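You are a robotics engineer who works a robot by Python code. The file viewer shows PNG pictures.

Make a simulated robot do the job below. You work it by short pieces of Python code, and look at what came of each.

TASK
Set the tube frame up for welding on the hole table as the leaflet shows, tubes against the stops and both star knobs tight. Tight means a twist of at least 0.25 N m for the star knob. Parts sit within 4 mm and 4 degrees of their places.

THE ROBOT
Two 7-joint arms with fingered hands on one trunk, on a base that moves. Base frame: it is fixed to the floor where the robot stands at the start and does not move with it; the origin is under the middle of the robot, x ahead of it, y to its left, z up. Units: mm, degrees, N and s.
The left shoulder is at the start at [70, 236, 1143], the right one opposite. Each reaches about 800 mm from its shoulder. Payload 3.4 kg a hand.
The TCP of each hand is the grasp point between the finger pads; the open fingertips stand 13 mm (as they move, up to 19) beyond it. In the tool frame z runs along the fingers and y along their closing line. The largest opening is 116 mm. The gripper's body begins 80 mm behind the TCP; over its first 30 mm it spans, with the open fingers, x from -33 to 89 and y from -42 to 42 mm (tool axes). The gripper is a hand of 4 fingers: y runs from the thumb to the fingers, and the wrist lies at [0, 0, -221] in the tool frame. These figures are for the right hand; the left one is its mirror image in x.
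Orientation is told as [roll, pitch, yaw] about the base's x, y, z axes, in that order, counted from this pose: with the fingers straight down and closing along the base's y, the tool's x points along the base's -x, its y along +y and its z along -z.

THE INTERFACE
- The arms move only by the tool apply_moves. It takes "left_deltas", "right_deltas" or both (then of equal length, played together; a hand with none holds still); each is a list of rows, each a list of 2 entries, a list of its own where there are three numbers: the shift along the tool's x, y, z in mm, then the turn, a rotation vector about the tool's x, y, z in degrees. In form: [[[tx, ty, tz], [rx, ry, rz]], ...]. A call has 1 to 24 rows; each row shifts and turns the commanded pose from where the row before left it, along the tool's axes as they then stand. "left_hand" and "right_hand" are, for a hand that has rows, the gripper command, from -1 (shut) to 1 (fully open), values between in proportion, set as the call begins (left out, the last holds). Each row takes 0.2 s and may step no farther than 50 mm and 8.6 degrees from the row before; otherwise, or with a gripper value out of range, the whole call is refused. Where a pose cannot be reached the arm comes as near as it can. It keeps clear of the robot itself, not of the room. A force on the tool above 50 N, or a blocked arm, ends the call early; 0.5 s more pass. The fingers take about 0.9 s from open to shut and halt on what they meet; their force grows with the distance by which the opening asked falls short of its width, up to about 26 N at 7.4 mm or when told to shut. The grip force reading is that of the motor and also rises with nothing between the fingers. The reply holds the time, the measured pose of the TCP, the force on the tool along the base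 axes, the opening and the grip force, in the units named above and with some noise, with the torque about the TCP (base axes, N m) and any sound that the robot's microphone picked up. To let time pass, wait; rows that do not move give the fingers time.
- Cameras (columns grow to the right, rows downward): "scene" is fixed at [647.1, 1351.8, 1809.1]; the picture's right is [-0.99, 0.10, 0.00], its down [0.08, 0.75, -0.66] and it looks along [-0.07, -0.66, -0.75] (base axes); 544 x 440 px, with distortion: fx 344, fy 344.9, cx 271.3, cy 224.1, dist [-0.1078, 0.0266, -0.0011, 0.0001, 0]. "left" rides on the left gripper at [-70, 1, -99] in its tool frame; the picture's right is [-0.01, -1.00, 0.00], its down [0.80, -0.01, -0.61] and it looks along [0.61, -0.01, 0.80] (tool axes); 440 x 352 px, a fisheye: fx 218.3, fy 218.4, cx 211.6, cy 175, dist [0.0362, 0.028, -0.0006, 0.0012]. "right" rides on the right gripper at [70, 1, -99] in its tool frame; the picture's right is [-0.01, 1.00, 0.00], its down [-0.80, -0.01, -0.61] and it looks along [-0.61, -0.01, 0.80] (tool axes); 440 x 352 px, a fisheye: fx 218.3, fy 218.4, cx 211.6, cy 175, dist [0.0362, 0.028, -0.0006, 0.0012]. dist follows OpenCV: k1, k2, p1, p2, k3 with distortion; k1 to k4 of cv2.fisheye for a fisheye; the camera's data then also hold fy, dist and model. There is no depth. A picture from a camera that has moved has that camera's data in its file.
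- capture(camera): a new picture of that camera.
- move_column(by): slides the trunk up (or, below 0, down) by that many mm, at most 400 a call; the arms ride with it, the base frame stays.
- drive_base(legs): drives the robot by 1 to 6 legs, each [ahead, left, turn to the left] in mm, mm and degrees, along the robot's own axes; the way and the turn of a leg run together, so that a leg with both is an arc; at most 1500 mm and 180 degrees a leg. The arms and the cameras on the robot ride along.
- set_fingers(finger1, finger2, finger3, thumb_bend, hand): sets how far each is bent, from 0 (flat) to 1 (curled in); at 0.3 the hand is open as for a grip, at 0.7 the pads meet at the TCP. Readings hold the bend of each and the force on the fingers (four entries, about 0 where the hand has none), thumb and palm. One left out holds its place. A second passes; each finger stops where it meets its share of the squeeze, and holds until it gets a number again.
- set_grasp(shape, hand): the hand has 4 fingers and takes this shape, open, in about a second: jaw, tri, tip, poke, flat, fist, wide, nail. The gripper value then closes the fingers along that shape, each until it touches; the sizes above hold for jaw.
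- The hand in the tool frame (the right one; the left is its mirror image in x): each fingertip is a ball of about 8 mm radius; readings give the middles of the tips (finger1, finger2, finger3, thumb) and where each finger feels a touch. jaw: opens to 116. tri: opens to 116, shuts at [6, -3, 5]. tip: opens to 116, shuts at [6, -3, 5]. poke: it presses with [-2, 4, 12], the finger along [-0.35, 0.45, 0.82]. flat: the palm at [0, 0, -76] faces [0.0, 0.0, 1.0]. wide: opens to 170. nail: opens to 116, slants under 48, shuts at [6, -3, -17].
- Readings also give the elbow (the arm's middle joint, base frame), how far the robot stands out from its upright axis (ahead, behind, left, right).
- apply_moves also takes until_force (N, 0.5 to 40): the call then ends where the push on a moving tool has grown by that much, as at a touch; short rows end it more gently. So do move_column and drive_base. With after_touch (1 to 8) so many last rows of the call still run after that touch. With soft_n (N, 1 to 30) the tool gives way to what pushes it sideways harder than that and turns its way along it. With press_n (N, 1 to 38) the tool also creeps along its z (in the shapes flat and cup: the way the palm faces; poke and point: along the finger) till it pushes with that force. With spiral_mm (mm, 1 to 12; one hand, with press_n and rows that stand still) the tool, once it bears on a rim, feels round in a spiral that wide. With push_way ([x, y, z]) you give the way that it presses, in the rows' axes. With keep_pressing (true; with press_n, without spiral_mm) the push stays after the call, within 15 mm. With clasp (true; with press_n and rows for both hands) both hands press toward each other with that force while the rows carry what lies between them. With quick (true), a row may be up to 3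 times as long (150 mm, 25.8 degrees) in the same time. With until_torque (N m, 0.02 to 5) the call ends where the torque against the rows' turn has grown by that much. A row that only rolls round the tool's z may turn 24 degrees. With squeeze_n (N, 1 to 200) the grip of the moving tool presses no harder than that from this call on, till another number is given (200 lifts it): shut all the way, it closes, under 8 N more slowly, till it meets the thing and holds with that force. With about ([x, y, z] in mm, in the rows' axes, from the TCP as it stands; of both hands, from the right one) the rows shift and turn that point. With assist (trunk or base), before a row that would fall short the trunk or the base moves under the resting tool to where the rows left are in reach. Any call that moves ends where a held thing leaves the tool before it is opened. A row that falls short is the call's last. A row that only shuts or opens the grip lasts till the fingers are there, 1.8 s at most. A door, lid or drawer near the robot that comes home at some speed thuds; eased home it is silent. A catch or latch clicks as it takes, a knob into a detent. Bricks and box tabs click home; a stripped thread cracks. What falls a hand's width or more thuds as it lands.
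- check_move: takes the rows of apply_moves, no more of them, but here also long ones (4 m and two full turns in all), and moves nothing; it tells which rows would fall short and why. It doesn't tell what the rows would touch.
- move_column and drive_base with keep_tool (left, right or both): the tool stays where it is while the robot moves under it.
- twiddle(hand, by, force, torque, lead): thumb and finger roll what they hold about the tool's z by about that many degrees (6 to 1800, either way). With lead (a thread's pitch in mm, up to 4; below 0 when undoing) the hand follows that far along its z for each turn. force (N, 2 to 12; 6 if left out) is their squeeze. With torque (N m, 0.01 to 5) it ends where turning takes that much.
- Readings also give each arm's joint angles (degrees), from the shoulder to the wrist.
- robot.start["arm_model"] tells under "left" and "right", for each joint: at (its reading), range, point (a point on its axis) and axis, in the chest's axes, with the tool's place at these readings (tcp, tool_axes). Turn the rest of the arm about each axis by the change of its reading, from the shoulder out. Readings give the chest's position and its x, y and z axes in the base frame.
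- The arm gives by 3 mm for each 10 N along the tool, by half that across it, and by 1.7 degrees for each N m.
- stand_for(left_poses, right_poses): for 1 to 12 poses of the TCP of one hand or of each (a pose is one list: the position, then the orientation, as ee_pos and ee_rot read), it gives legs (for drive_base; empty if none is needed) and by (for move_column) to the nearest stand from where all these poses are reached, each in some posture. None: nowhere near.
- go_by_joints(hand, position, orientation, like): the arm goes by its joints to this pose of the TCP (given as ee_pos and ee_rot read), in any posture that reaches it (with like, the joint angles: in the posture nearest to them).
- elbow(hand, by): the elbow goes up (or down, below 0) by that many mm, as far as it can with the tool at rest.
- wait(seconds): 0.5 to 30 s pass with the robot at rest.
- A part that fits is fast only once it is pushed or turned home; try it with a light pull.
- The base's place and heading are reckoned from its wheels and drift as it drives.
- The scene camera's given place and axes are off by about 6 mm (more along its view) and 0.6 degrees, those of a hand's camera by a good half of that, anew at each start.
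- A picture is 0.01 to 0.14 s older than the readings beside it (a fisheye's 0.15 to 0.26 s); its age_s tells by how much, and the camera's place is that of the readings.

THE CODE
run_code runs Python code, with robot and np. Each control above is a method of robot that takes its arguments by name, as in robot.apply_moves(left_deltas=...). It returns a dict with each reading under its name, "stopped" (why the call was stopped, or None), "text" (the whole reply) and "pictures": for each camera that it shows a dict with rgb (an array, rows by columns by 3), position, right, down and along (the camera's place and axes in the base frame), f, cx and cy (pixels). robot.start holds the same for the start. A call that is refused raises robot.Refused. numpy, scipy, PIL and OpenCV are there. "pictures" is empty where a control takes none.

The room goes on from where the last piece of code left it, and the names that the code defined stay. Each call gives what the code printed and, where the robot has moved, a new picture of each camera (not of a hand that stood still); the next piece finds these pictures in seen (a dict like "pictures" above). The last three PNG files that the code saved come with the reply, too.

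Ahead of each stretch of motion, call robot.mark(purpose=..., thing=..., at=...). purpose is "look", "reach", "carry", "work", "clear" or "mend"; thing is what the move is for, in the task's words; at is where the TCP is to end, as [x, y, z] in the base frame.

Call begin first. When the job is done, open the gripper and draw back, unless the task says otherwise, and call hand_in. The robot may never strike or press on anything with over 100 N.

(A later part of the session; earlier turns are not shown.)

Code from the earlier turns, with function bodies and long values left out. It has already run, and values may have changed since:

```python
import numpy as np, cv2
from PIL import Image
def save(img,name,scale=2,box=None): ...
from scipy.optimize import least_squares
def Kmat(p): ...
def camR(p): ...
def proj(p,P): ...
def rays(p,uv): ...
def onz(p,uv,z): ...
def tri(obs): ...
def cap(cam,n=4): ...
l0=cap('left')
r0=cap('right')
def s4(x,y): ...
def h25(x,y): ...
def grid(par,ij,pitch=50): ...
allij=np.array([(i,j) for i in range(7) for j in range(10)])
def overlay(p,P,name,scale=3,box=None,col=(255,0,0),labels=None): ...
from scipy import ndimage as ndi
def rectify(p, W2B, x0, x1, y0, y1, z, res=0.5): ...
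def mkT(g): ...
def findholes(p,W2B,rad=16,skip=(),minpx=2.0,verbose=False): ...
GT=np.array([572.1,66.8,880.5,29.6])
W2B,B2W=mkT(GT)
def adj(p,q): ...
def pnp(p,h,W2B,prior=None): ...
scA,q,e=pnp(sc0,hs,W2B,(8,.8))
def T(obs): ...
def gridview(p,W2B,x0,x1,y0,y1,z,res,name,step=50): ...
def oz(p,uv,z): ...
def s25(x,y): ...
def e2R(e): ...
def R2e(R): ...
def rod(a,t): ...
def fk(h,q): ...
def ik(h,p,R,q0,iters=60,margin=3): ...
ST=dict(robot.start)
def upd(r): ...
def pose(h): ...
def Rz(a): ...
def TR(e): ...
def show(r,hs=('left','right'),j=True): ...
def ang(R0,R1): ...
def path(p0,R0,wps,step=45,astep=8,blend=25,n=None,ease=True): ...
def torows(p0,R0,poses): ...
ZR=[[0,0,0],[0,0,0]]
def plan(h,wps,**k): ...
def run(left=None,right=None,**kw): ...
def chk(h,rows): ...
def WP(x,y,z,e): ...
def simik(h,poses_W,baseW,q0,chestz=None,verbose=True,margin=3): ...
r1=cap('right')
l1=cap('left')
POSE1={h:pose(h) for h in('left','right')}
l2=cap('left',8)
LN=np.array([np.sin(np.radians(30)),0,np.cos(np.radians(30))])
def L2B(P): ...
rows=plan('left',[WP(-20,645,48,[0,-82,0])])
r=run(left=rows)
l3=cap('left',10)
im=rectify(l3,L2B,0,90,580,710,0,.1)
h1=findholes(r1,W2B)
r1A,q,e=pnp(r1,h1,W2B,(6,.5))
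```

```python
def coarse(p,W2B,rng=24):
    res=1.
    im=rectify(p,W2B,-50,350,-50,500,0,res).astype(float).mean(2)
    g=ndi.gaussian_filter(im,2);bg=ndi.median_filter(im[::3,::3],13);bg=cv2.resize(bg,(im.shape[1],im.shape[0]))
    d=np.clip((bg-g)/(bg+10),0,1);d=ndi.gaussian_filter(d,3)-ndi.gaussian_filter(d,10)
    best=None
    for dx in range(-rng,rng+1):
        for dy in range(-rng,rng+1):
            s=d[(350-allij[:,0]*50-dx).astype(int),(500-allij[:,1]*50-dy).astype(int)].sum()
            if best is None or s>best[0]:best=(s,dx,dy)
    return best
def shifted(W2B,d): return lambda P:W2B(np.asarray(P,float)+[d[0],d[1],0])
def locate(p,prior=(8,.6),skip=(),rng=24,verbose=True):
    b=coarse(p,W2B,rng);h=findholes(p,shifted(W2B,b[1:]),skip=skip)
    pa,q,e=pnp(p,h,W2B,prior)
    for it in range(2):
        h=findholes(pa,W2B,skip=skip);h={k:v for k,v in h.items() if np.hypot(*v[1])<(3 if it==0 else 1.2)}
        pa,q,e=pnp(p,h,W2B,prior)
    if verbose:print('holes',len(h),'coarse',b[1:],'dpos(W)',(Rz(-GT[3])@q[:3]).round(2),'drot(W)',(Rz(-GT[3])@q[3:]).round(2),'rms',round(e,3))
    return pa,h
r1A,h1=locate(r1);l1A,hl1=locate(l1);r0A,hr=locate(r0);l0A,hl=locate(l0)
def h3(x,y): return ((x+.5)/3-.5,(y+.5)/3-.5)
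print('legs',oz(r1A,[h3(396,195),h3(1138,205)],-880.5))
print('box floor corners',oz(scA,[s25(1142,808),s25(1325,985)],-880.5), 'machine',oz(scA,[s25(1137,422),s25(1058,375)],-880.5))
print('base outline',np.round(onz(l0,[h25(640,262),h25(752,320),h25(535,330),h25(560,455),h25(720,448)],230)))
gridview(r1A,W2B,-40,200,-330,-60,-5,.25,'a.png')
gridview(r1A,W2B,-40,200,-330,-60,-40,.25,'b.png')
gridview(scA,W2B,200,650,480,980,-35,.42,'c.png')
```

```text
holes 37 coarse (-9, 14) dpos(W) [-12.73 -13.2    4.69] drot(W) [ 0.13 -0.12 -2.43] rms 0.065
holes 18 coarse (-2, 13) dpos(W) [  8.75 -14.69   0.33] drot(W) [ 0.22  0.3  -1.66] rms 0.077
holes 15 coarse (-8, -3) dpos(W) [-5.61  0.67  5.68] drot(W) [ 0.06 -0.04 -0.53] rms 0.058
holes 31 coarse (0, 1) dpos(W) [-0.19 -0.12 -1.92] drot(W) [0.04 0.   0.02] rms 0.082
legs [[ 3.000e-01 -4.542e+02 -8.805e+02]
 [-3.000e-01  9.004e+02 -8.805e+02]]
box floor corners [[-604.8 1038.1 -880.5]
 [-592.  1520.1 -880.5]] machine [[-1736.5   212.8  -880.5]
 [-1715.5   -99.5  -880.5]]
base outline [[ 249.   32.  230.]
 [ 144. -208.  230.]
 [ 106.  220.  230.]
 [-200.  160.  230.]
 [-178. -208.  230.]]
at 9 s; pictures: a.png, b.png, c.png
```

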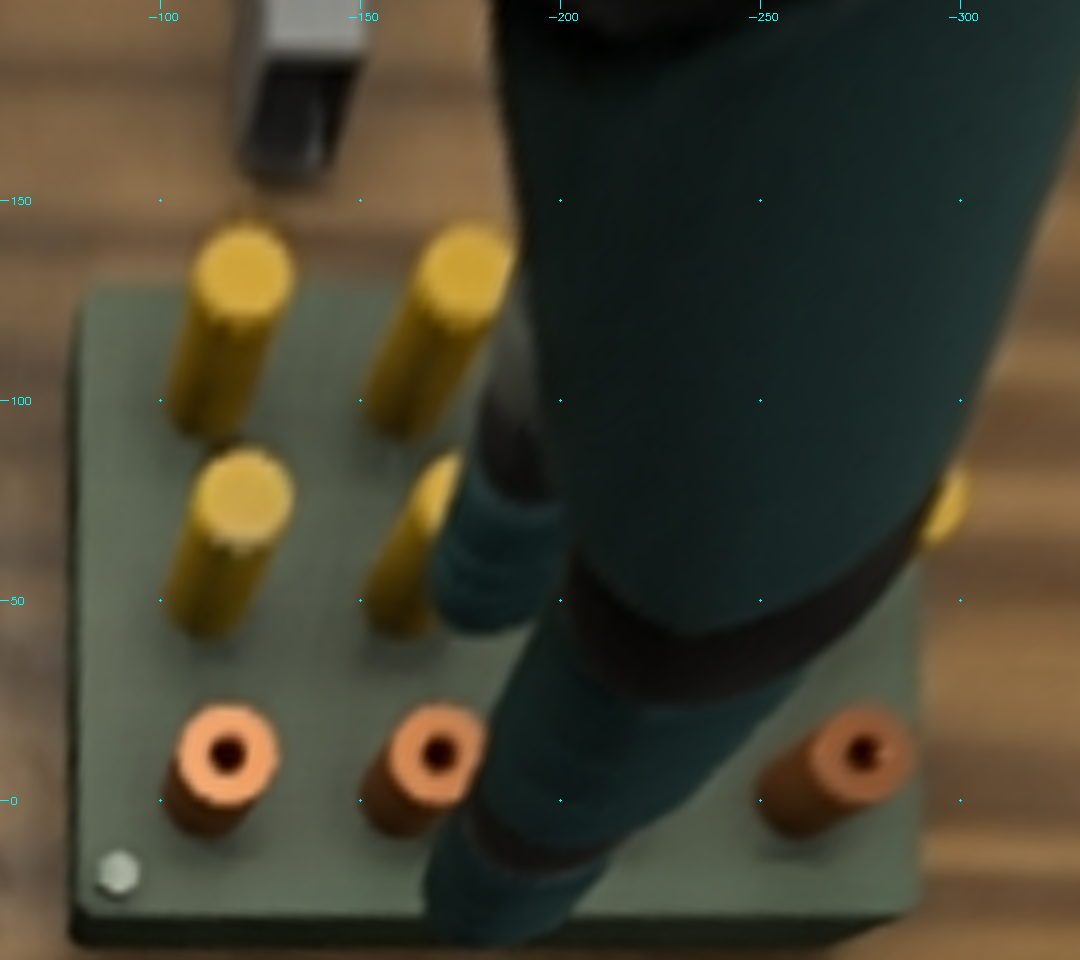

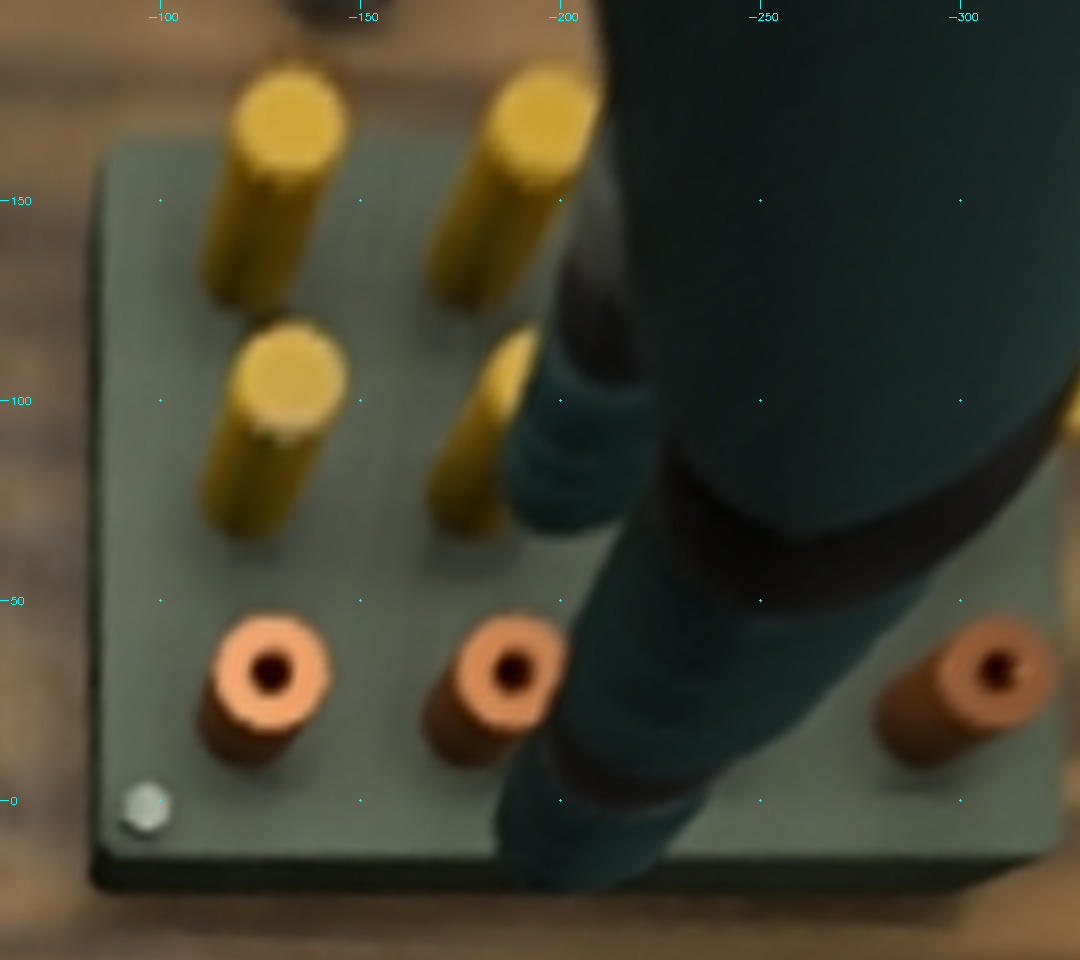

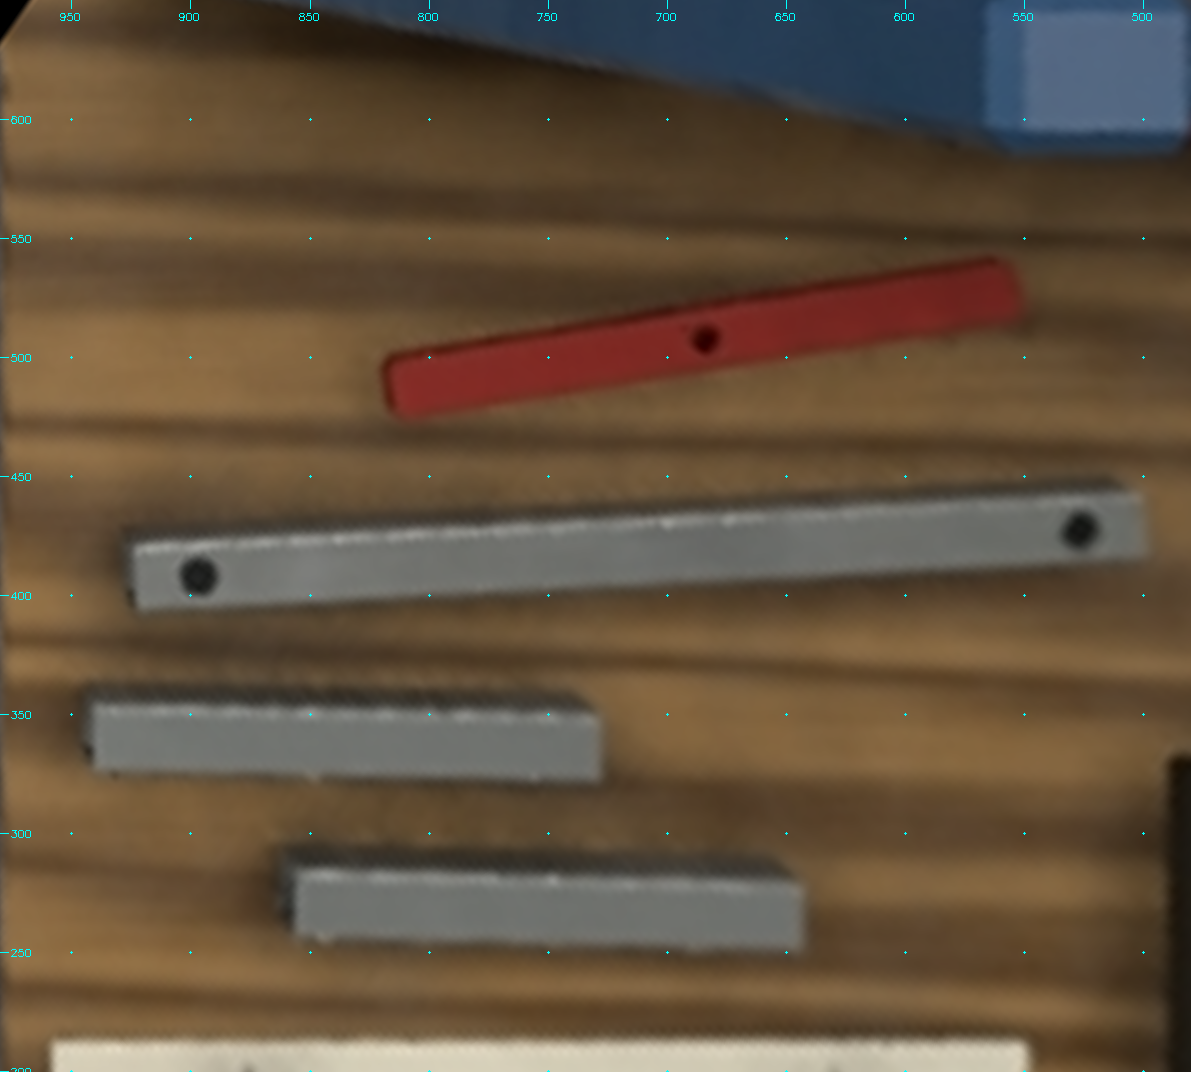

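```python
def setGT(g):
    global GT,W2B,B2W
    GT=np.array(g,float);W2B,B2W=mkT(GT)
GT0=GT.copy()
def toW(pa):
    """camera located against the grid -> camera in table frame"""
    o=dict(pa);o['position']=B2W(pa['position']);o['right'],o['down'],o['along']=(Rz(-GT[3])@camR(pa)).T;return o
scW=toW(scA);r0W=toW(r0A);r1W=toW(r1A);l0W=toW(l0A);l1W=toW(l1A)
I3=lambda P:np.asarray(P,float)
def fitG(obs):
    def res(q):
        return np.concatenate([(proj(p,grid(q,np.array(list(h.keys()))))-np.array([v[0] for v in h.values()])).ravel() for p,h in obs])
    return least_squares(res,GT,loss='soft_l1').x
print(fitG([(r1,h1)]),fitG([(l1,hl1)]),fitG([(r0,hr)]),fitG([(l0,hl)]))
g=(fitG([(r1,h1)])+fitG([(l1,hl1)]))/2;setGT(g);print(GT)
def baseW():
    x,y,hd=ST['robot x, y, heading'];p=B2W([x,y,0]);return np.array([p[0],p[1],hd-GT[3]])
print(baseW())
def margin(h,poses,base,cz,q0):
    out=simik(h,poses,base,q0,chestz=cz,verbose=False)
    return [(int(round(np.linalg.norm(o[3][5]-o[3][1]))),round(o[1]+o[2]*3)) for o in out]
q0=ST['right_joint angles']
for base in [(-260,230,30),(-230,250,25),(-230,200,35),(-240,260,30)]:
  for cz in (1243,1293):
    ps=[([x,y,z],[0,0,yw]) for x,y,z,yw in [(132,-121,-20,45),(76,-289,-20,45),(76,-289,60,45),(50,0,30,45),(250,0,30,45),(300,50,30,45),(300,400,30,45),(250,450,30,45),(50,450,30,45),(50,450,100,45),(435,215,-50,90),(273,225,15,90),(29,225,15,90),(330,-140,-50,0),(20,-288,-30,45)]]
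    print(base,cz,margin('right',ps,base,cz,q0))
```

```text
[572.52507298  88.12945565 874.39909535  32.08280878] [570.72682329  80.61061784 881.3141523   31.22887419] [574.54574085  70.69192374 874.03828     30.11004315] [572.2564477   66.79204948 882.3115717   29.57350047]
[571.62594814  84.37003674 877.85662382  31.65584149]
[-529.35752844  225.84769893   -1.85584149]
(-260, 230, 30) 1243 [(325, 0), (417, 0), (392, 0), (248, 61), (356, 0), (399, 0), (417, 123), (393, 155), (302, 167), (309, 134), (466, 117), (412, 0), (248, 24), (497, 0), (403, 0)]
(-260, 230, 30) 1293 [(353, 0), (439, 0), (406, 0), (248, 30), (375, 0), (416, 0), (407, 153), (386, 185), (300, 196), (304, 156), (453, 157), (405, 32), (248, 54), (508, 108), (427, 0)]
(-230, 250, 25) 1243 [(318, 0), (416, 0), (391, 0), (248, 69), (343, 0), (385, 0), (396, 134), (372, 169), (281, 185), (286, 153), (453, 118), (397, 0), (248, 50), (487, 0), (404, 0)]
(-230, 250, 25) 1293 [(347, 0), (438, 0), (405, 0), (248, 38), (363, 0), (403, 0), (388, 165), (366, 198), (280, 214), (282, 175), (441, 158), (386, 40), (248, 74), (496, 156), (427, 0)]
(-230, 200, 35) 1243 [(289, 0), (390, 0), (364, 0), (248, 95), (313, 0), (356, 0), (412, 105), (389, 142), (299, 174), (305, 141), (460, 86), (381, 0), (248, 50), (456, 0), (381, 0)]
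(-230, 200, 35) 1293 [(320, 0), (414, 0), (379, 0), (248, 61), (334, 0), (375, 0), (516, 0), (522, 0), (444, 0), (423, 0), (558, 0), (401, 0), (261, 0), (479, 0), (407, 0)]
(-240, 260, 30) 1243 [(330, 0), (436, 0), (412, 0), (248, 62), (344, 0), (381, 0), (410, 92), (385, 126), (287, 147), (293, 114), (464, 92), (383, 0), (248, 47), (494, 0), (424, 0)]
(-240, 260, 30) 1293 [(358, 0), (457, 0), (425, 0), (248, 31), (364, 0), (399, 0), (401, 124), (378, 157), (287, 178), (288, 137), (450, 133), (396, 9), (248, 56), (507, 44), (447, 0)]
at 9 s; pictures: none, as the robot has not moved
```

```python
def emu(h,poses,base,cz,brief=True):
    x,y,hd=ST['robot x, y, heading'];Rn=Rz(hd);Rb=Rz(base[2]);dz=ST['chest position'][2]-cz
    out=[]
    for p,e in poses:
        pr=Rb.T@(np.array(p,float)-[base[0],base[1],0]);pr[2]+=GT[2]+dz
        out.append((Rn@pr+[x,y,0],Rn@Rb.T@(e2R(e) if np.ndim(e)==1 else e)))
    p0,R0=pose(h)
    t=robot.check_move(**{h+'_deltas':torows(p0,R0,out)})['text']
    return '\n'.join(l for l in t.split('\n') if 'fingertips at' not in l)
for base in [(-260,230,30),(-270,260,35),(-230,250,25)]:
  for cz in (1243,1313):
    ps=[([x,y,z],[0,0,yw]) for x,y,z,yw in [(76,-289,60,45),(76,-289,-20,45),(76,-289,90,45),(50,0,90,45),(50,0,30,45),(50,0,90,45),(300,50,90,45),(300,50,30,45),(300,400,90,45),(300,400,30,45),(250,450,30,45),(50,450,30,45),(50,450,100,45),(435,215,40,90),(435,215,-50,90),(273,225,15,90),(29,225,15,90),(330,-140,-50,0)]]
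    print(base,cz,emu('right',ps,base,cz))
```

```text
(-260, 230, 30) 1243 right hand would fall short: row 4, 5, 6, 7, 9, 10, 11, 12, 13, 14, 15, 16 (row 4: joint 2 at its end (1 is at the shoulder); short by 224.0 mm and 0.0 degrees; another posture of the arm reaches the last pose; with assist the robot looks for a place from which the rows are in reach)
(-260, 230, 30) 1313 right hand would fall short: row 4, 5, 6, 7, 15 (row 4: joint 4 at its end (1 is at the shoulder); short by 78.0 mm and 0.0 degrees; another posture of the arm reaches the last pose; with assist the robot looks for a place from which the rows are in reach)
(-270, 260, 35) 1243 right hand would fall short: row 1, 4, 5, 6, 7, 8, 9, 10, 11, 12, 13, 14, 15, 16, 17, 18 (row 1: joint 2 at its end (1 is at the shoulder); short by 218.0 mm and 4.0 degrees; another posture of the arm reaches the last pose; with assist the robot looks for a place from which the rows are in reach)
(-270, 260, 35) 1313 right hand would fall short: row 4, 5, 6, 15 (row 4: joint 4 at its end (1 is at the shoulder); short by 40.0 mm and 0.0 degrees; another posture of the arm reaches the last pose; with assist the robot looks for a place from which the rows are in reach)
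(-230, 250, 25) 1243 right hand would fall short: row 4, 5, 6, 7, 17, 18 (row 4: joint 2 at its end (1 is at the shoulder); short by 219.0 mm and 0.0 degrees; another posture of the arm reaches the last pose; with assist the robot looks for a place from which the rows are in reach)
(-230, 250, 25) 1313 right hand would fall short: row 4, 5, 6, 7, 15 (row 4: joint 4 at its end (1 is at the shoulder); short by 85.0 mm and 0.0 degrees; another posture of the arm reaches the last pose; with assist the robot looks for a place from which the rows are in reach)
at 9 s; pictures: scene
```

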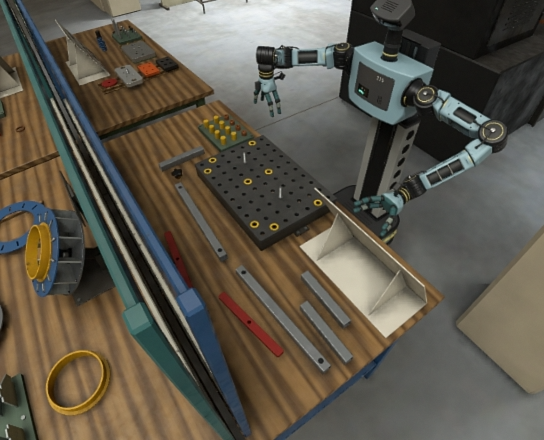

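```python
def RP(x,y,z,e):
    bx,by,hd=ST['robot x, y, heading'];return Rz(hd)@np.array([x,y,z],float)+[bx,by,0],Rz(hd)@e2R(e)
tgt=RP(300,410,900,[0,-30,0])
rows=plan('left',[tgt]);print(chk('left',rows))
robot.mark(purpose='clear',thing='leaflet',at=tgt[0].round().tolist())
r=run(left=rows);show(r,['left'])
robot.mark(purpose='reach',thing='stop',at=W2B([132,-121,-20]).round().tolist())
r=upd(robot.set_grasp(shape='tri',hand='right'));print(r['text'])
```

```text
left hand would fall short: row 6, 7, 8 (row 6: joint 4 at its end (1 is at the shoulder); short by 11.0 mm and 2.0 degrees; the last pose is in reach with the trunk moved by 100.0 mm; with assist the robot looks for a place from which the rows are in reach)
left fingertips at the last pose, as now bent (base frame): [[45.0, 571.0, 905.0], [16.0, 555.0, 886.0], [82.0, 440.0, 886.0], [110.0, 456.0, 905.0]]
left W [-154.1  627.4   30.2] rot [  0.1 -44.2  -2.1] F [ 1.5 -0.6  0. ] T [-0.01 -0.02  0.02] w 115.7 g 0.1 ff [0.1, 0.0, 0.0, 0.0, 0.0, 0.0]
   q [20.7, 133.3, -63.8, 144.0, -14.6, -15.5, -148.4] elbow [-493.  679.  430.]
  > left hand out of reach, approached as far as the arm can: row 6 (row 6: joint 4 at its end (1 is at the shoulder); short by 15.0 mm and 3.0 degrees)
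  > left joints allow a turn about the tool's z of: [70.0, -360.0]
t: 11.9
left_ee_pos: [111.3, 537.3, 908.4]
left_ee_rot: [0.1, -44.2, 29.6]
left_force: [0.9, -0.2, 0.8]
left_torque: [-0.01, 0.04, 0.0]
left_width: 115.7
left_grasp_force: 0.0
left_shape: jaw
left_bend: [0.3, 0.3, 0.3, 0.3]
left_finger forces: [0.0, 0.1, 0.0, 0.1, 0.0, 0.0]
left_fingertips: [[-19.2, 65.9, 5.2], [19.1, 65.9, 4.2], [19.8, -65.5, 4.5], [-19.6, -66.0, 5.4]]
left_joint angles: [20.6, 133.3, -63.7, 144.1, -14.6, -15.5, -148.4]
left_elbow: [-204.7, 402.6, 1307.4]
right_ee_pos: [541.6, 19.1, 1015.4]
right_ee_rot: [0.0, 0.1, 29.9]
right_force: [0.0, -0.8, -0.1]
right_torque: [0.02, 0.01, 0.01]
right_width: 115.9
right_grasp_force: 0.0
right_shape: tri
right_bend: [0.3, 0.3, 0.3, 0.3]
right_finger forces: [0.0, 0.1, 0.1, 0.1, 0.1, 0.0]
right_fingertips: [[18.9, 66.2, 4.8], [-19.0, 65.5, 5.7], [-19.5, -65.5, 5.2], [19.3, -66.4, 5.3]]
right_joint angles: [75.3, 49.7, -54.2, 99.0, -96.2, 115.5, 134.9]
right_elbow: [441.3, -242.0, 1109.7]
trunk travel left (down, up): [-650.0, 290.0]
robot x, y, heading: [2.5, -1.2, 29.8]
stands out: [530.0, 263.0, 523.0, 505.0]
chest position: [1.5, 0.9, 1142.6]
chest axes: [[0.8667, 0.4988, -0.0018], [-0.4988, 0.8667, -0.0004], [0.0014, 0.0012, 1.0]]
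at 12 s; pictures: scene, left
```

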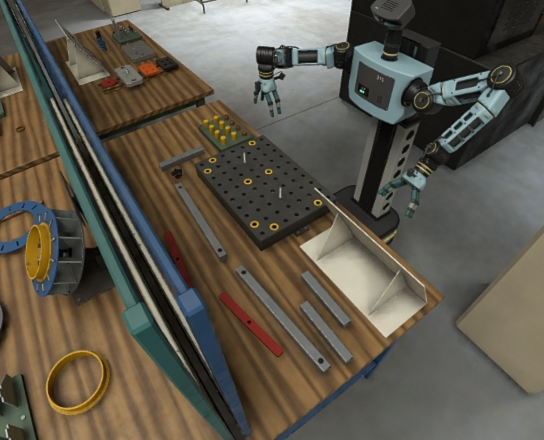

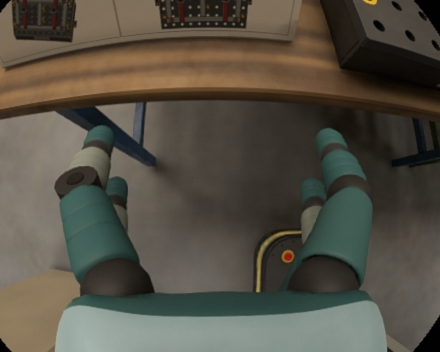

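```python
def legto(tW):
    b=baseW();dth=tW[2]-b[2];d=Rz(-b[2])@np.array([tW[0]-b[0],tW[1]-b[1],0])
    th=np.radians(dth);k=np.sinc(th/2/np.pi);l=Rz(-dth/2)@d/k
    return [round(l[0],1),round(l[1],1),round(dth,1)]
def ok(h,rows):
    t=chk(h,rows)
    if not t.startswith('every row is in reach'): raise RuntimeError(t)
def go(wps,h='right',hand=None,step=45,astep=8,blend=25,n=None,tail=0,**kw):
    rows=plan(h,wps,step=step,astep=astep,blend=blend,n=n)
    if len(rows)<=24: ok(h,rows)
    else:
        p0,R0=pose(h);ps=path(p0,R0,wps,step=step,astep=astep,blend=blend,n=n);ok(h,torows(p0,R0,ps[::-1][::2][::-1]))
    if hand is not None: kw[h+'_hand']=hand
    return run(**{h:rows+[ZR]*tail},**kw)
def mk(purpose,thing,W): robot.mark(purpose=purpose,thing=thing,at=W2B(W).round().tolist())
ps=[([x,y,z],[0,0,yw]) for x,y,z,yw in [(76,-233,60,45),(76,-289,-20,45),(76,-289,90,45),(50,0,90,45),(50,0,30,45),(50,0,90,45),(300,50,90,45),(300,50,30,45),(200,200,90,45),(200,200,30,45),(100,200,30,90),(132,-289,-20,90),(132,-177,-20,0)]]
print(emu('right',ps,(-314,140,10),1273))
mk('reach','stop',[76,-233,60])
r=upd(robot.move_column(by=130));print(r['stopped'])
leg=legto((-314,140,10));print(leg)
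r=upd(robot.drive_base(legs=[leg]));show(r);print(baseW(),ST['chest position'])
```

```text
every row is in reach
None
[np.float64(209.1), np.float64(-101.1), np.float64(11.9)]
left W [-31.4 610.  161.1] rot [ -0.  -44.4  10.1] F [-0.2 -0.1  0. ] T [0.   0.02 0.02] w 115.7 g 0.0 ff [0.1, 0.0, 0.1, 0.1, 0.0, 0.0]
   q [20.8, 133.3, -63.9, 144.1, -14.6, -15.4, -148.5] elbow [-376.  591.  556.]
right W [203.6 -23.4 269.7] rot [ 0.   0.  10.4] F [-0.3  0.1  0.1] T [-0.   -0.02  0.02] w 115.9 g 0.1 ff [0.0, 0.0, 0.0, 0.1, 0.0, 0.0]
   q [75.6, 49.8, -54.5, 99.1, -96.0, 115.4, 135.0] elbow [  23. -234.  364.]
[-312.91483353  144.56098527   10.34415851] [230.7, 40.5, 1272.4]
at 17 s; pictures: scene, right, left
```

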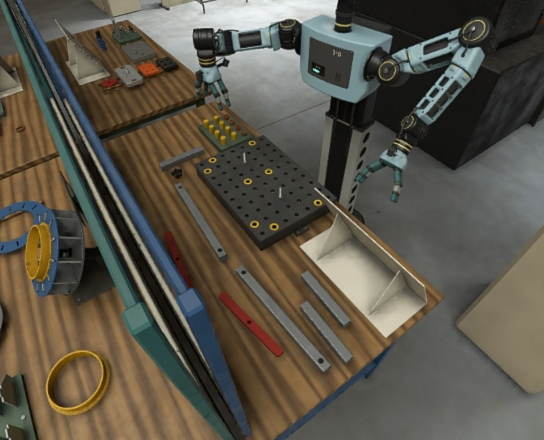

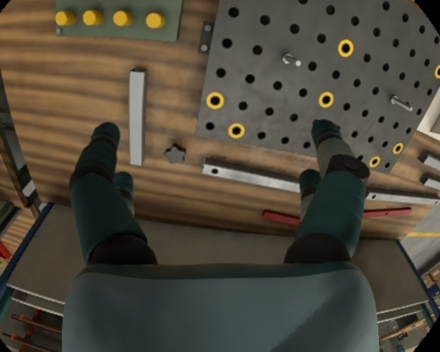

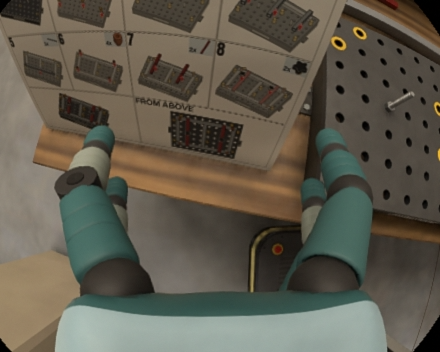

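```python
def cap(cam,n=4):
    ps=[robot.capture(camera=cam)['pictures'][cam] for i in range(n)]
    p=dict(ps[-1]);p['rgb']=np.clip(np.mean([a['rgb'].astype(float) for a in ps],0)+.5,0,255).astype(np.uint8)
    cap.spread=np.std([a['position'] for a in ps],0)
    for k in('position','right','down','along'):p[k]=np.mean([a[k] for a in ps],0)
    return p
OBS=[]
def addobs(p,h,stand,pose_): OBS.append(dict(p=p,h=h,stand=stand,pose=pose_))
addobs(r0,hr,0,(np.array(robot.start['right_ee_pos']),e2R(robot.start['right_ee_rot'])));addobs(r1,h1,1,POSE1['right'])
STAND=2
r2=cap('right',6);print(cap.spread)
pp,RR=pose('right');print('cam in tool',RR.T@(r2['position']-pp),(RR.T@camR(r2)).T.round(4))
r2A,h2=locate(r2);r2W=toW(r2A);addobs(r2,h2,STAND,pose('right'))
print(fitG([(r2,h2)]))
gridview(r2W,I3,50,650,-350,520,-35,.65,'a.png')
save(r2['rgb'],'b.png',3)
```

```text
[1.13686838e-13 0.00000000e+00 0.00000000e+00]
cam in tool [ 70.97336255   1.99795115 -96.9       ] [[-8.400e-03  1.000e+00  8.000e-04]
 [-7.950e-01 -6.200e-03 -6.066e-01]
 [-6.066e-01 -5.700e-03  7.950e-01]]
holes 51 coarse (1, -10) dpos(W) [0.78 7.75 3.2 ] drot(W) [-0.02  0.03  0.47] rms 0.081
[574.71573211  78.63236268 874.83014438  31.18592642]
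at 17 s; pictures: a.png, b.png
```

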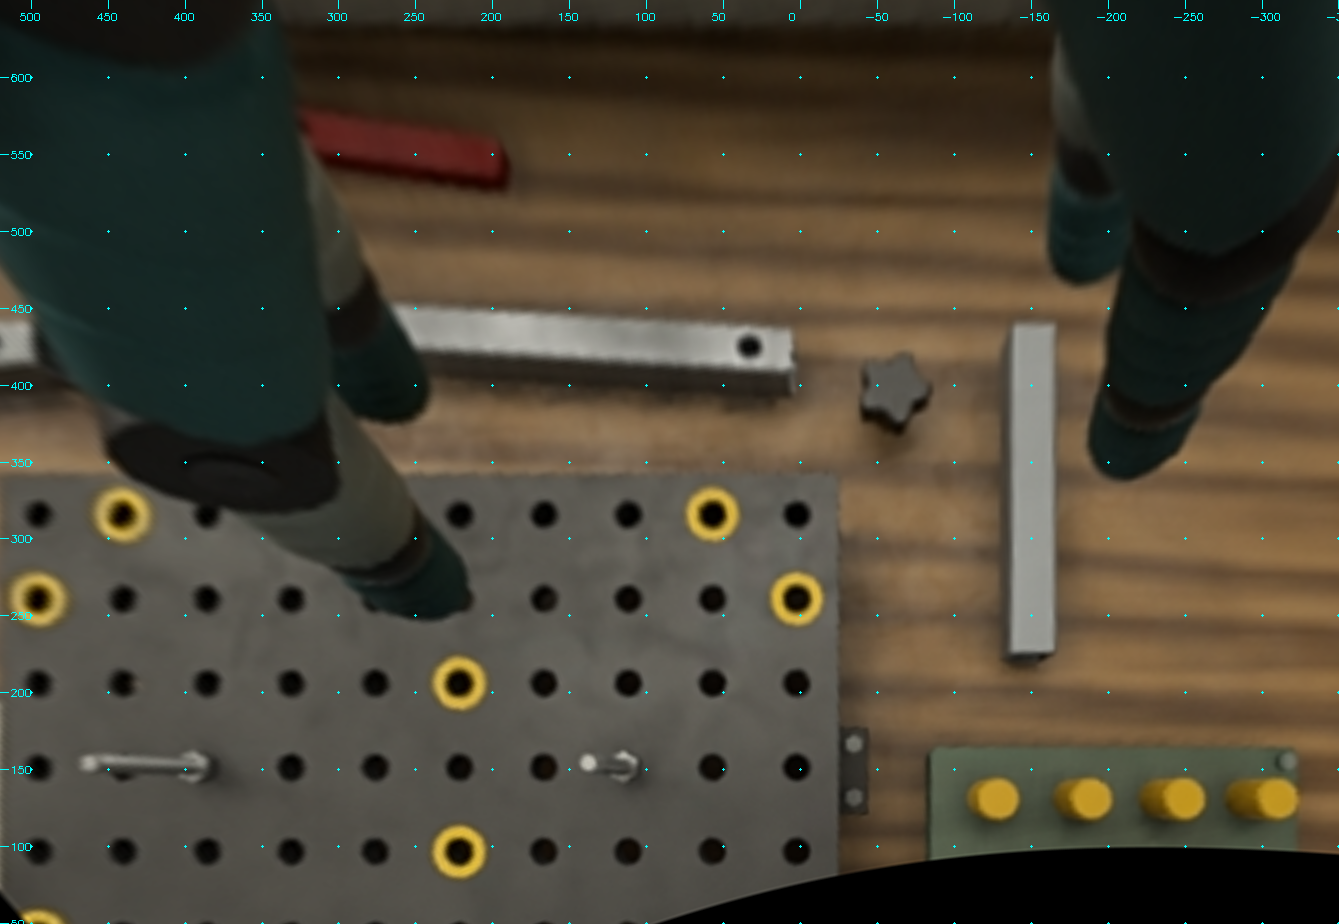

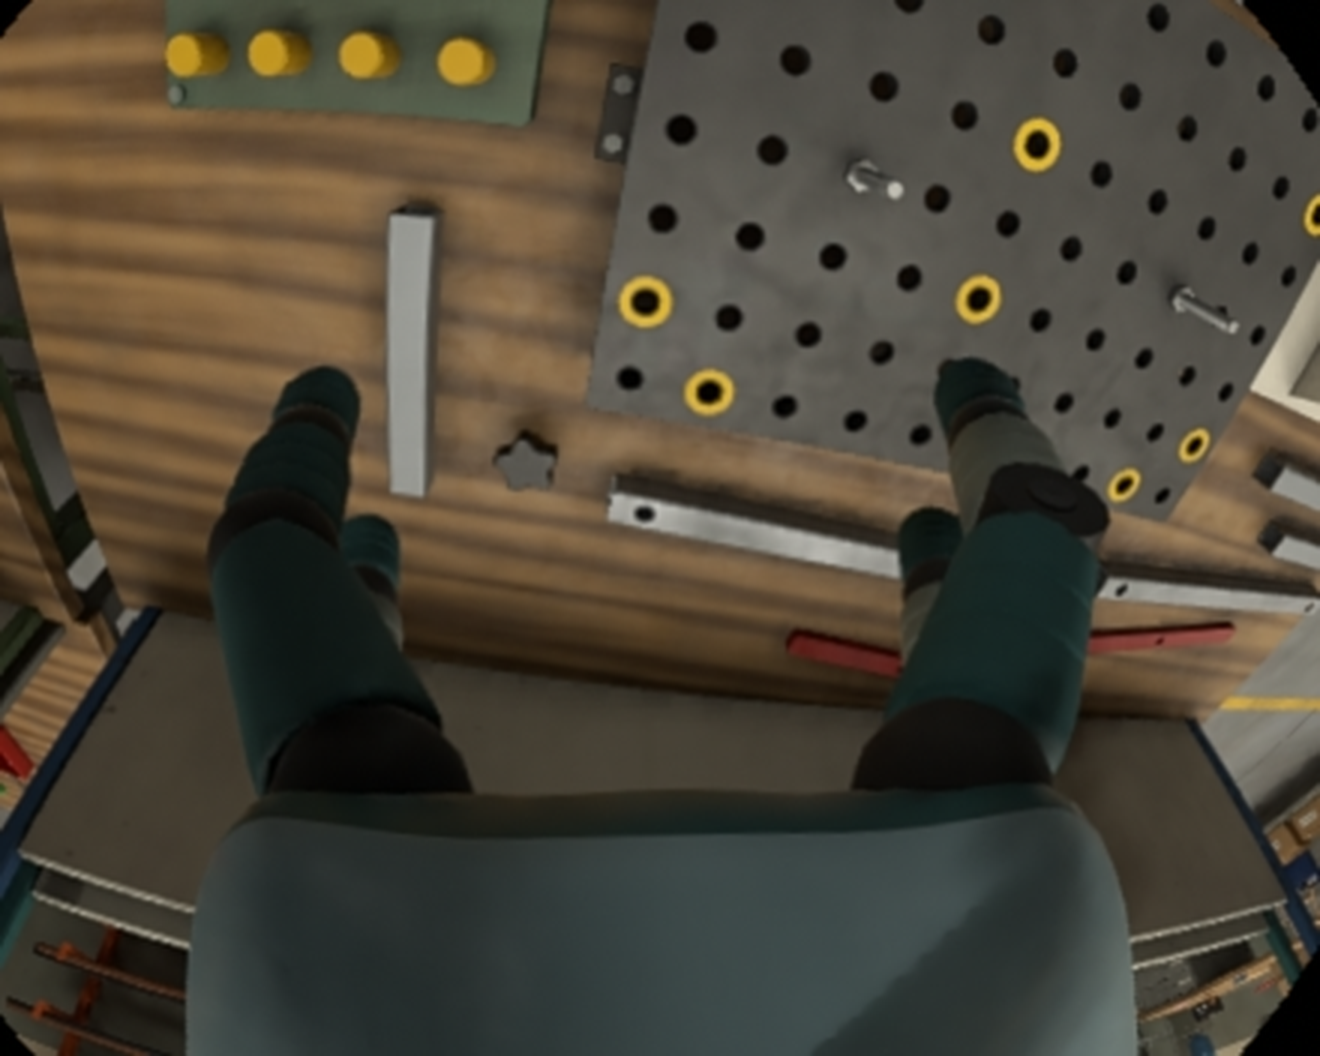

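```python
def disc(pW,c,rad=12,win=22,res=.25,chan=lambda im:im[...,0]+im[...,1]):
    """centre of a bright disc of known radius near c (table frame), by its edge"""
    im=rectify(pW,I3,c[0]-win,c[0]+win,c[1]-win,c[1]+win,c[2],res).astype(float);g=chan(im)
    th=np.linspace(0,2*np.pi,72,endpoint=False)
    def sc(q):
        f=lambda r:ndi.map_coordinates(g,[(win-q[0]-r*np.cos(th))/res,(win-q[1]-r*np.sin(th))/res],order=1)
        return -np.mean(np.sqrt(np.clip(f(rad-1)-f(rad+1),0,None)))
    b=min(((sc((x,y)),x,y) for x in np.arange(-7,7.1,1) for y in np.arange(-7,7.1,1)))
    from scipy.optimize import minimize
    q=minimize(sc,b[1:],method='Nelder-Mead',options=dict(xatol=.02,initial_simplex=np.array([b[1:]]*3)+[[0,0],[.5,0],[0,.5]])).x
    return np.array([c[0]+q[0],c[1]+q[1],c[2]])
def tridisc(c,views,**k):
    obs=[(v,proj(v,disc(v,c,**k))[0]) for v in views];return tri(obs)
for c,vs in [((132,-121,-5),(r1W,r2W)),((132,-177,-5),(r1W,r2W)),((132,-289,-5),(r0W,r2W)),((132,-121,-5),(r1W,r2W,scW))]:
    print(c,tridisc(np.array(c,float),vs))
for y in(-121,-177,-233,-289): print(disc(r2W,np.array([132,y,-5.])).round(2))
print(disc(r1W,np.array([76,-121,-5.])).round(2),disc(r0W,np.array([76,-289,-5.])).round(2))
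for c,vs in [((20,-289,-21),(r0W,r1W)),((20,-121,-21),(r1W,scW))]:
    print(c,tridisc(np.array(c,float),vs))
print('stud R',tri([(r2W,h3(895,189)),(scW,s4(417,252))]),'stud L',tri([(r2W,h3(1234,326)),(r1W,h3(1263,682)),(l0W,h25(102,206))]))
print('knob1',tri([(r2W,h3(526,464)),(r0W,h25(920,649)),(scW,s4(149,329))]))
print('tray bolt',tri([(r1W,h3(530,390)),(l0W,h25(947,55))]),'tray corner',tri([(r1W,h3(583,634)),(r2W,h3(530,123))]))
print('tube hole',tri([(r2W,h3(645,513)),(scW,s4(160,388))]),tri([(r2W,h3(1120,589)),(scW,s4(415,729))]))
setGT(fitG([(r2,h2)])+[0,0,3,0]);print(GT,baseW())
```

```text
(132, -121, -5) (array([ 131.25959276, -120.90228132,   -4.76109691]), [array([-0.,  0.]), array([0., 0.])])
(132, -177, -5) (array([ 131.50727201, -176.58759011,   -4.61634365]), [array([-0.2,  0. ]), array([0.2, 0. ])])
(132, -289, -5) (array([ 131.6216171 , -289.19984925,   -4.68109859]), [array([ 0.1, -0.1]), array([-0.1,  0. ])])
(132, -121, -5) (array([ 131.15087553, -120.76953695,   -5.04280178]), [array([ 0.1, -0.2]), array([ 0.2, -0. ]), array([-0.1, -0.1])])
[ 131.25 -121.02   -5.  ]
[ 131.46 -177.11   -5.  ]
[ 131.5  -233.26   -5.  ]
[ 131.59 -289.17   -5.  ]
[  75.56 -120.91   -5.  ] [  76.2  -288.99   -5.  ]
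(20, -289, -21) (array([  19.30465494, -288.57299532,  -19.04755441]), [array([ 0. , -0.1]), array([-0.1,  0.1])])
(20, -121, -21) (array([  16.12553713, -117.383206  ,  -18.91477867]), [array([ 2. , -2.2]), array([-0.7, -0.5])])
stud R (array([149.6524209 , 101.23652403,  55.19233077]), [array([-0.,  0.]), array([ 0., -0.])]) stud L (array([149.10786894, 349.80974388,  57.59461034]), [array([-0.4,  0. ]), array([0.2, 0.1]), array([0. , 0.4])])
knob1 (array([394.7789284 , -60.1063093 , -34.00218193]), [array([ 0.2, -0.3]), array([ 0.1, -0.1]), array([-0.2, -0.1])])
tray bolt (array([ -5.60203543, -94.76245347, -33.25858029]), [array([ 0.3, -0.3]), array([ 0.3, -0.3])]) tray corner (array([162.5276418 , -85.38244907, -39.17778477]), [array([ 0.6, -0.1]), array([-0.6, -0.1])])
tube hole (array([423.51557687,  33.0636262 , -33.42509199]), [array([-0.1,  0.2]), array([0.1, 0. ])]) (array([427.13043458, 526.15593488, -35.28774493]), [array([ 0.1, -0.1]), array([-0.2,  0. ])])
[574.71573211  78.63236268 877.83014438  31.18592642] [-313.76214173  148.49823428   10.81407358]
at 17 s; pictures: none, as the robot has not moved
```

```python
mk('reach','stop',[145,-289,-15])
r=go([WP(145,-289,35,[0,0,0])],hand=-0.25);show(r,['right']);print(ST['right_fingertips'],ST['right_bend'])
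r3=cap('right',4)
pp,RR=pose('right');print('cam in tool',RR.T@(r3['position']-pp))
save(r3['rgb'],'a.png',3)
```

```text
right W [ 145.6 -290.3   33.5] rot [-0.   0.2  0. ] F [-0.3  0.2  0.6] T [-0.02  0.03 -0.03] w 42.4 g 0.0 ff [0.0, 0.0, 0.0, 0.0, 0.1, 0.1]
   q [48.6, 90.6, -73.9, 95.2, -92.0, 64.9, 105.9] elbow [-130. -339.  384.]
  > right joints allow a turn about the tool's z of: [60.0, -270.0]
[[19.9, 28.8, 5.4], [-19.0, 29.0, 5.4], [-18.9, -29.6, 5.3], [19.0, -29.1, 4.4]] [0.55, 0.55, 0.55, 0.56]
cam in tool [ 70.46618657   0.61498815 -97.95462388]
at 19 s; pictures: scene, right, a.png
```

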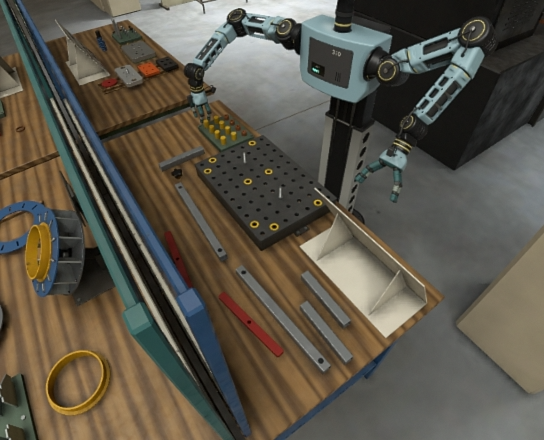

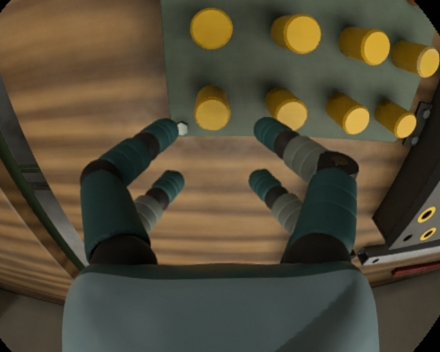

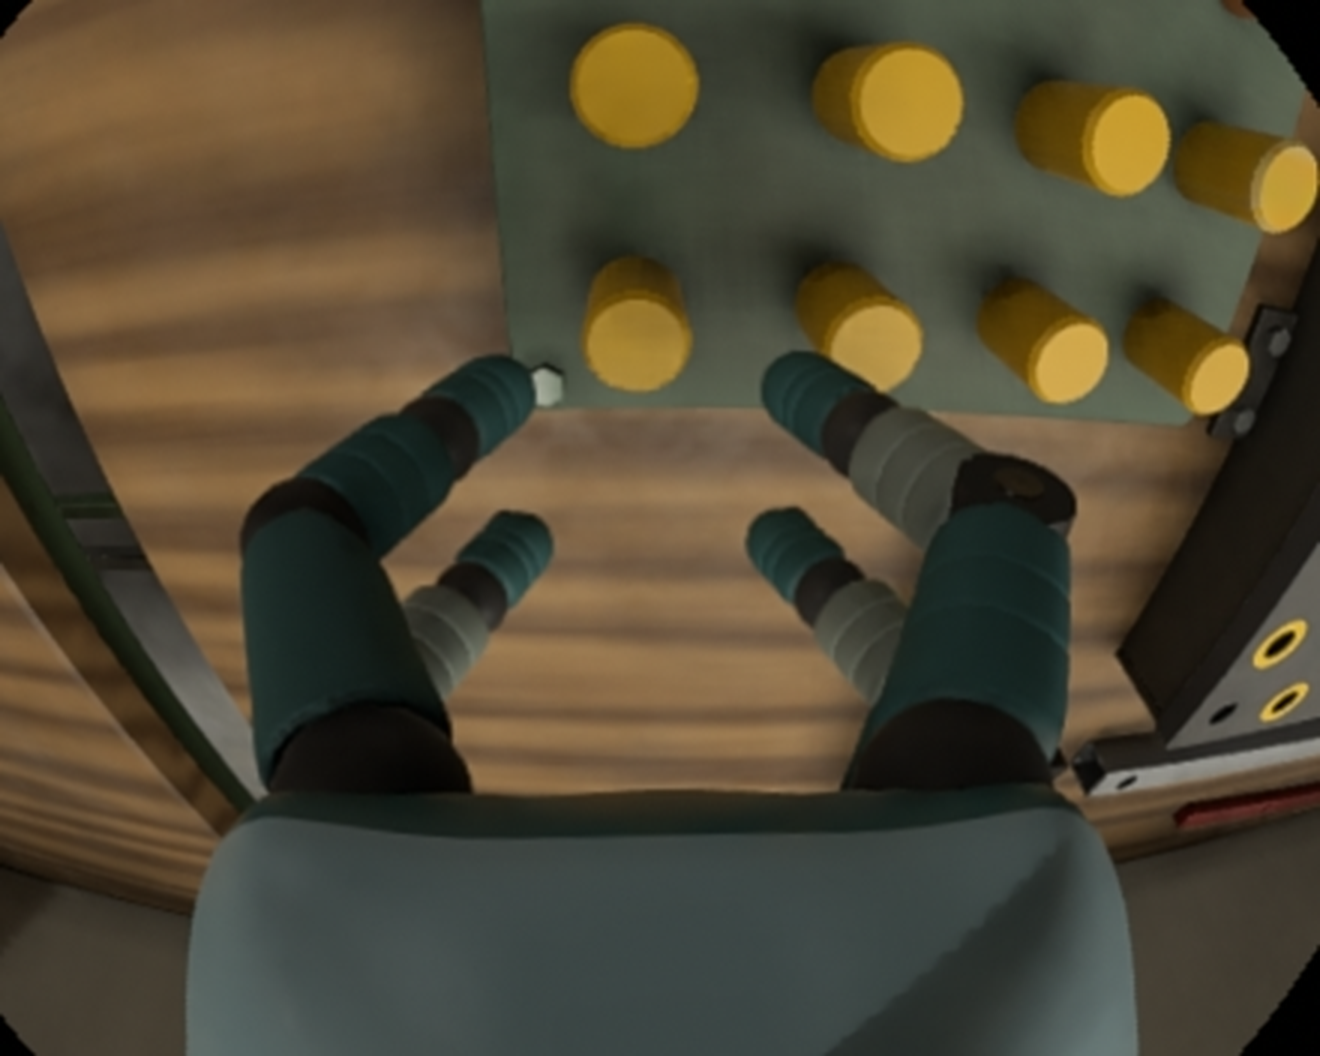

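```python
from scipy.optimize import minimize
def camfrom(p,pos,R):
    o=dict(p);o['position']=np.array(pos,float);o['right'],o['down'],o['along']=np.array(R).T;return o
def cam0(p): return camfrom(p,[0,0,0],np.eye(3))
def ballfit(p,uv,rpx,a0,a1):
    """fit a circle arc (dark inside) in a pinhole view centred on uv; returns ray dir (camera frame) and angular radius"""
    c0=cam0(p);d=rays(c0,uv)[0];ex=np.cross([0,1,0],d);ex/=np.linalg.norm(ex);ey=np.cross(d,ex)
    g=p['rgb'].astype(float)[...,0];th=np.radians(np.linspace(a0,a1,40));F=218.
    def samp(x,y):
        q=proj(c0,d+np.outer(x,ex)/F+np.outer(y,ey)/F);return ndi.map_coordinates(g,[q[:,1],q[:,0]],order=3)
    rr=np.arange(rpx-5,rpx+5,.1);pts=[]
    for t in th:
        v=samp(rr*np.cos(t),-rr*np.sin(t));dv=np.gradient(ndi.gaussian_filter1d(v,5));k=np.argmax(dv)
        if 3<k<len(rr)-4:pts.append((rr[k]*np.cos(t),-rr[k]*np.sin(t)))
    pts=np.array(pts);f=least_squares(lambda q:np.hypot(pts[:,0]-q[0],pts[:,1]-q[1])-q[2],[0,0,rpx],loss='soft_l1',f_scale=.2)
    dd=d+ex*f.x[0]/F+ey*f.x[1]/F;dd/=np.linalg.norm(dd)
    return dd,f.x[2]/F,proj(c0,dd)[0],np.std(f.fun)
CT=np.array([70.8,1.0,-97.5]);CR=RR.T@camR(r3)
ct=camfrom(r3,CT,CR)
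tips3=np.array([[19,29.2,5],[-19,29.2,5],[-19,-29.2,5],[19,-29.2,5.]])
tips2=np.array([[19,66,5],[-19,66,5],[-19,-66,5],[19,-66,5.]])
print(proj(ct,tips3).round(1),proj(ct,tips2).round(1))
B3=[ballfit(r3,h3(797,388),11.5,70,215),ballfit(r3,h3(779,540),10.5,70,215),ballfit(r3,h3(522,542),10.5,-35,110),ballfit(r3,h3(500,389),11.5,-35,110)]
for b in B3:print(b[2].round(1),round(b[1]*218,1),round(b[3],2),'dist for r=8',round(8/b[1],1))
print(np.linalg.norm(tips3-CT,axis=1))
overlay(ct,tips3,'a.png',7,(130,90,310,220))
```

```text
[[265.5 134.8]
 [257.5 189. ]
 [165.1 189.5]
 [155.8 135.6]] [[327.  136.9]
 [310.9 188. ]
 [112.1 189.1]
 [ 95.  138.6]]
[266.5 129.9] 13.1 0.09 dist for r=8 132.8
[259.7 180.4] 11.4 0.22 dist for r=8 152.6
[172.3 181.6] 11.5 0.15 dist for r=8 151.2
[164.9 131.2] 13.2 0.17 dist for r=8 131.8
[118.25705053 139.16008767 139.57911735 118.74986316]
at 19 s; pictures: a.png
```

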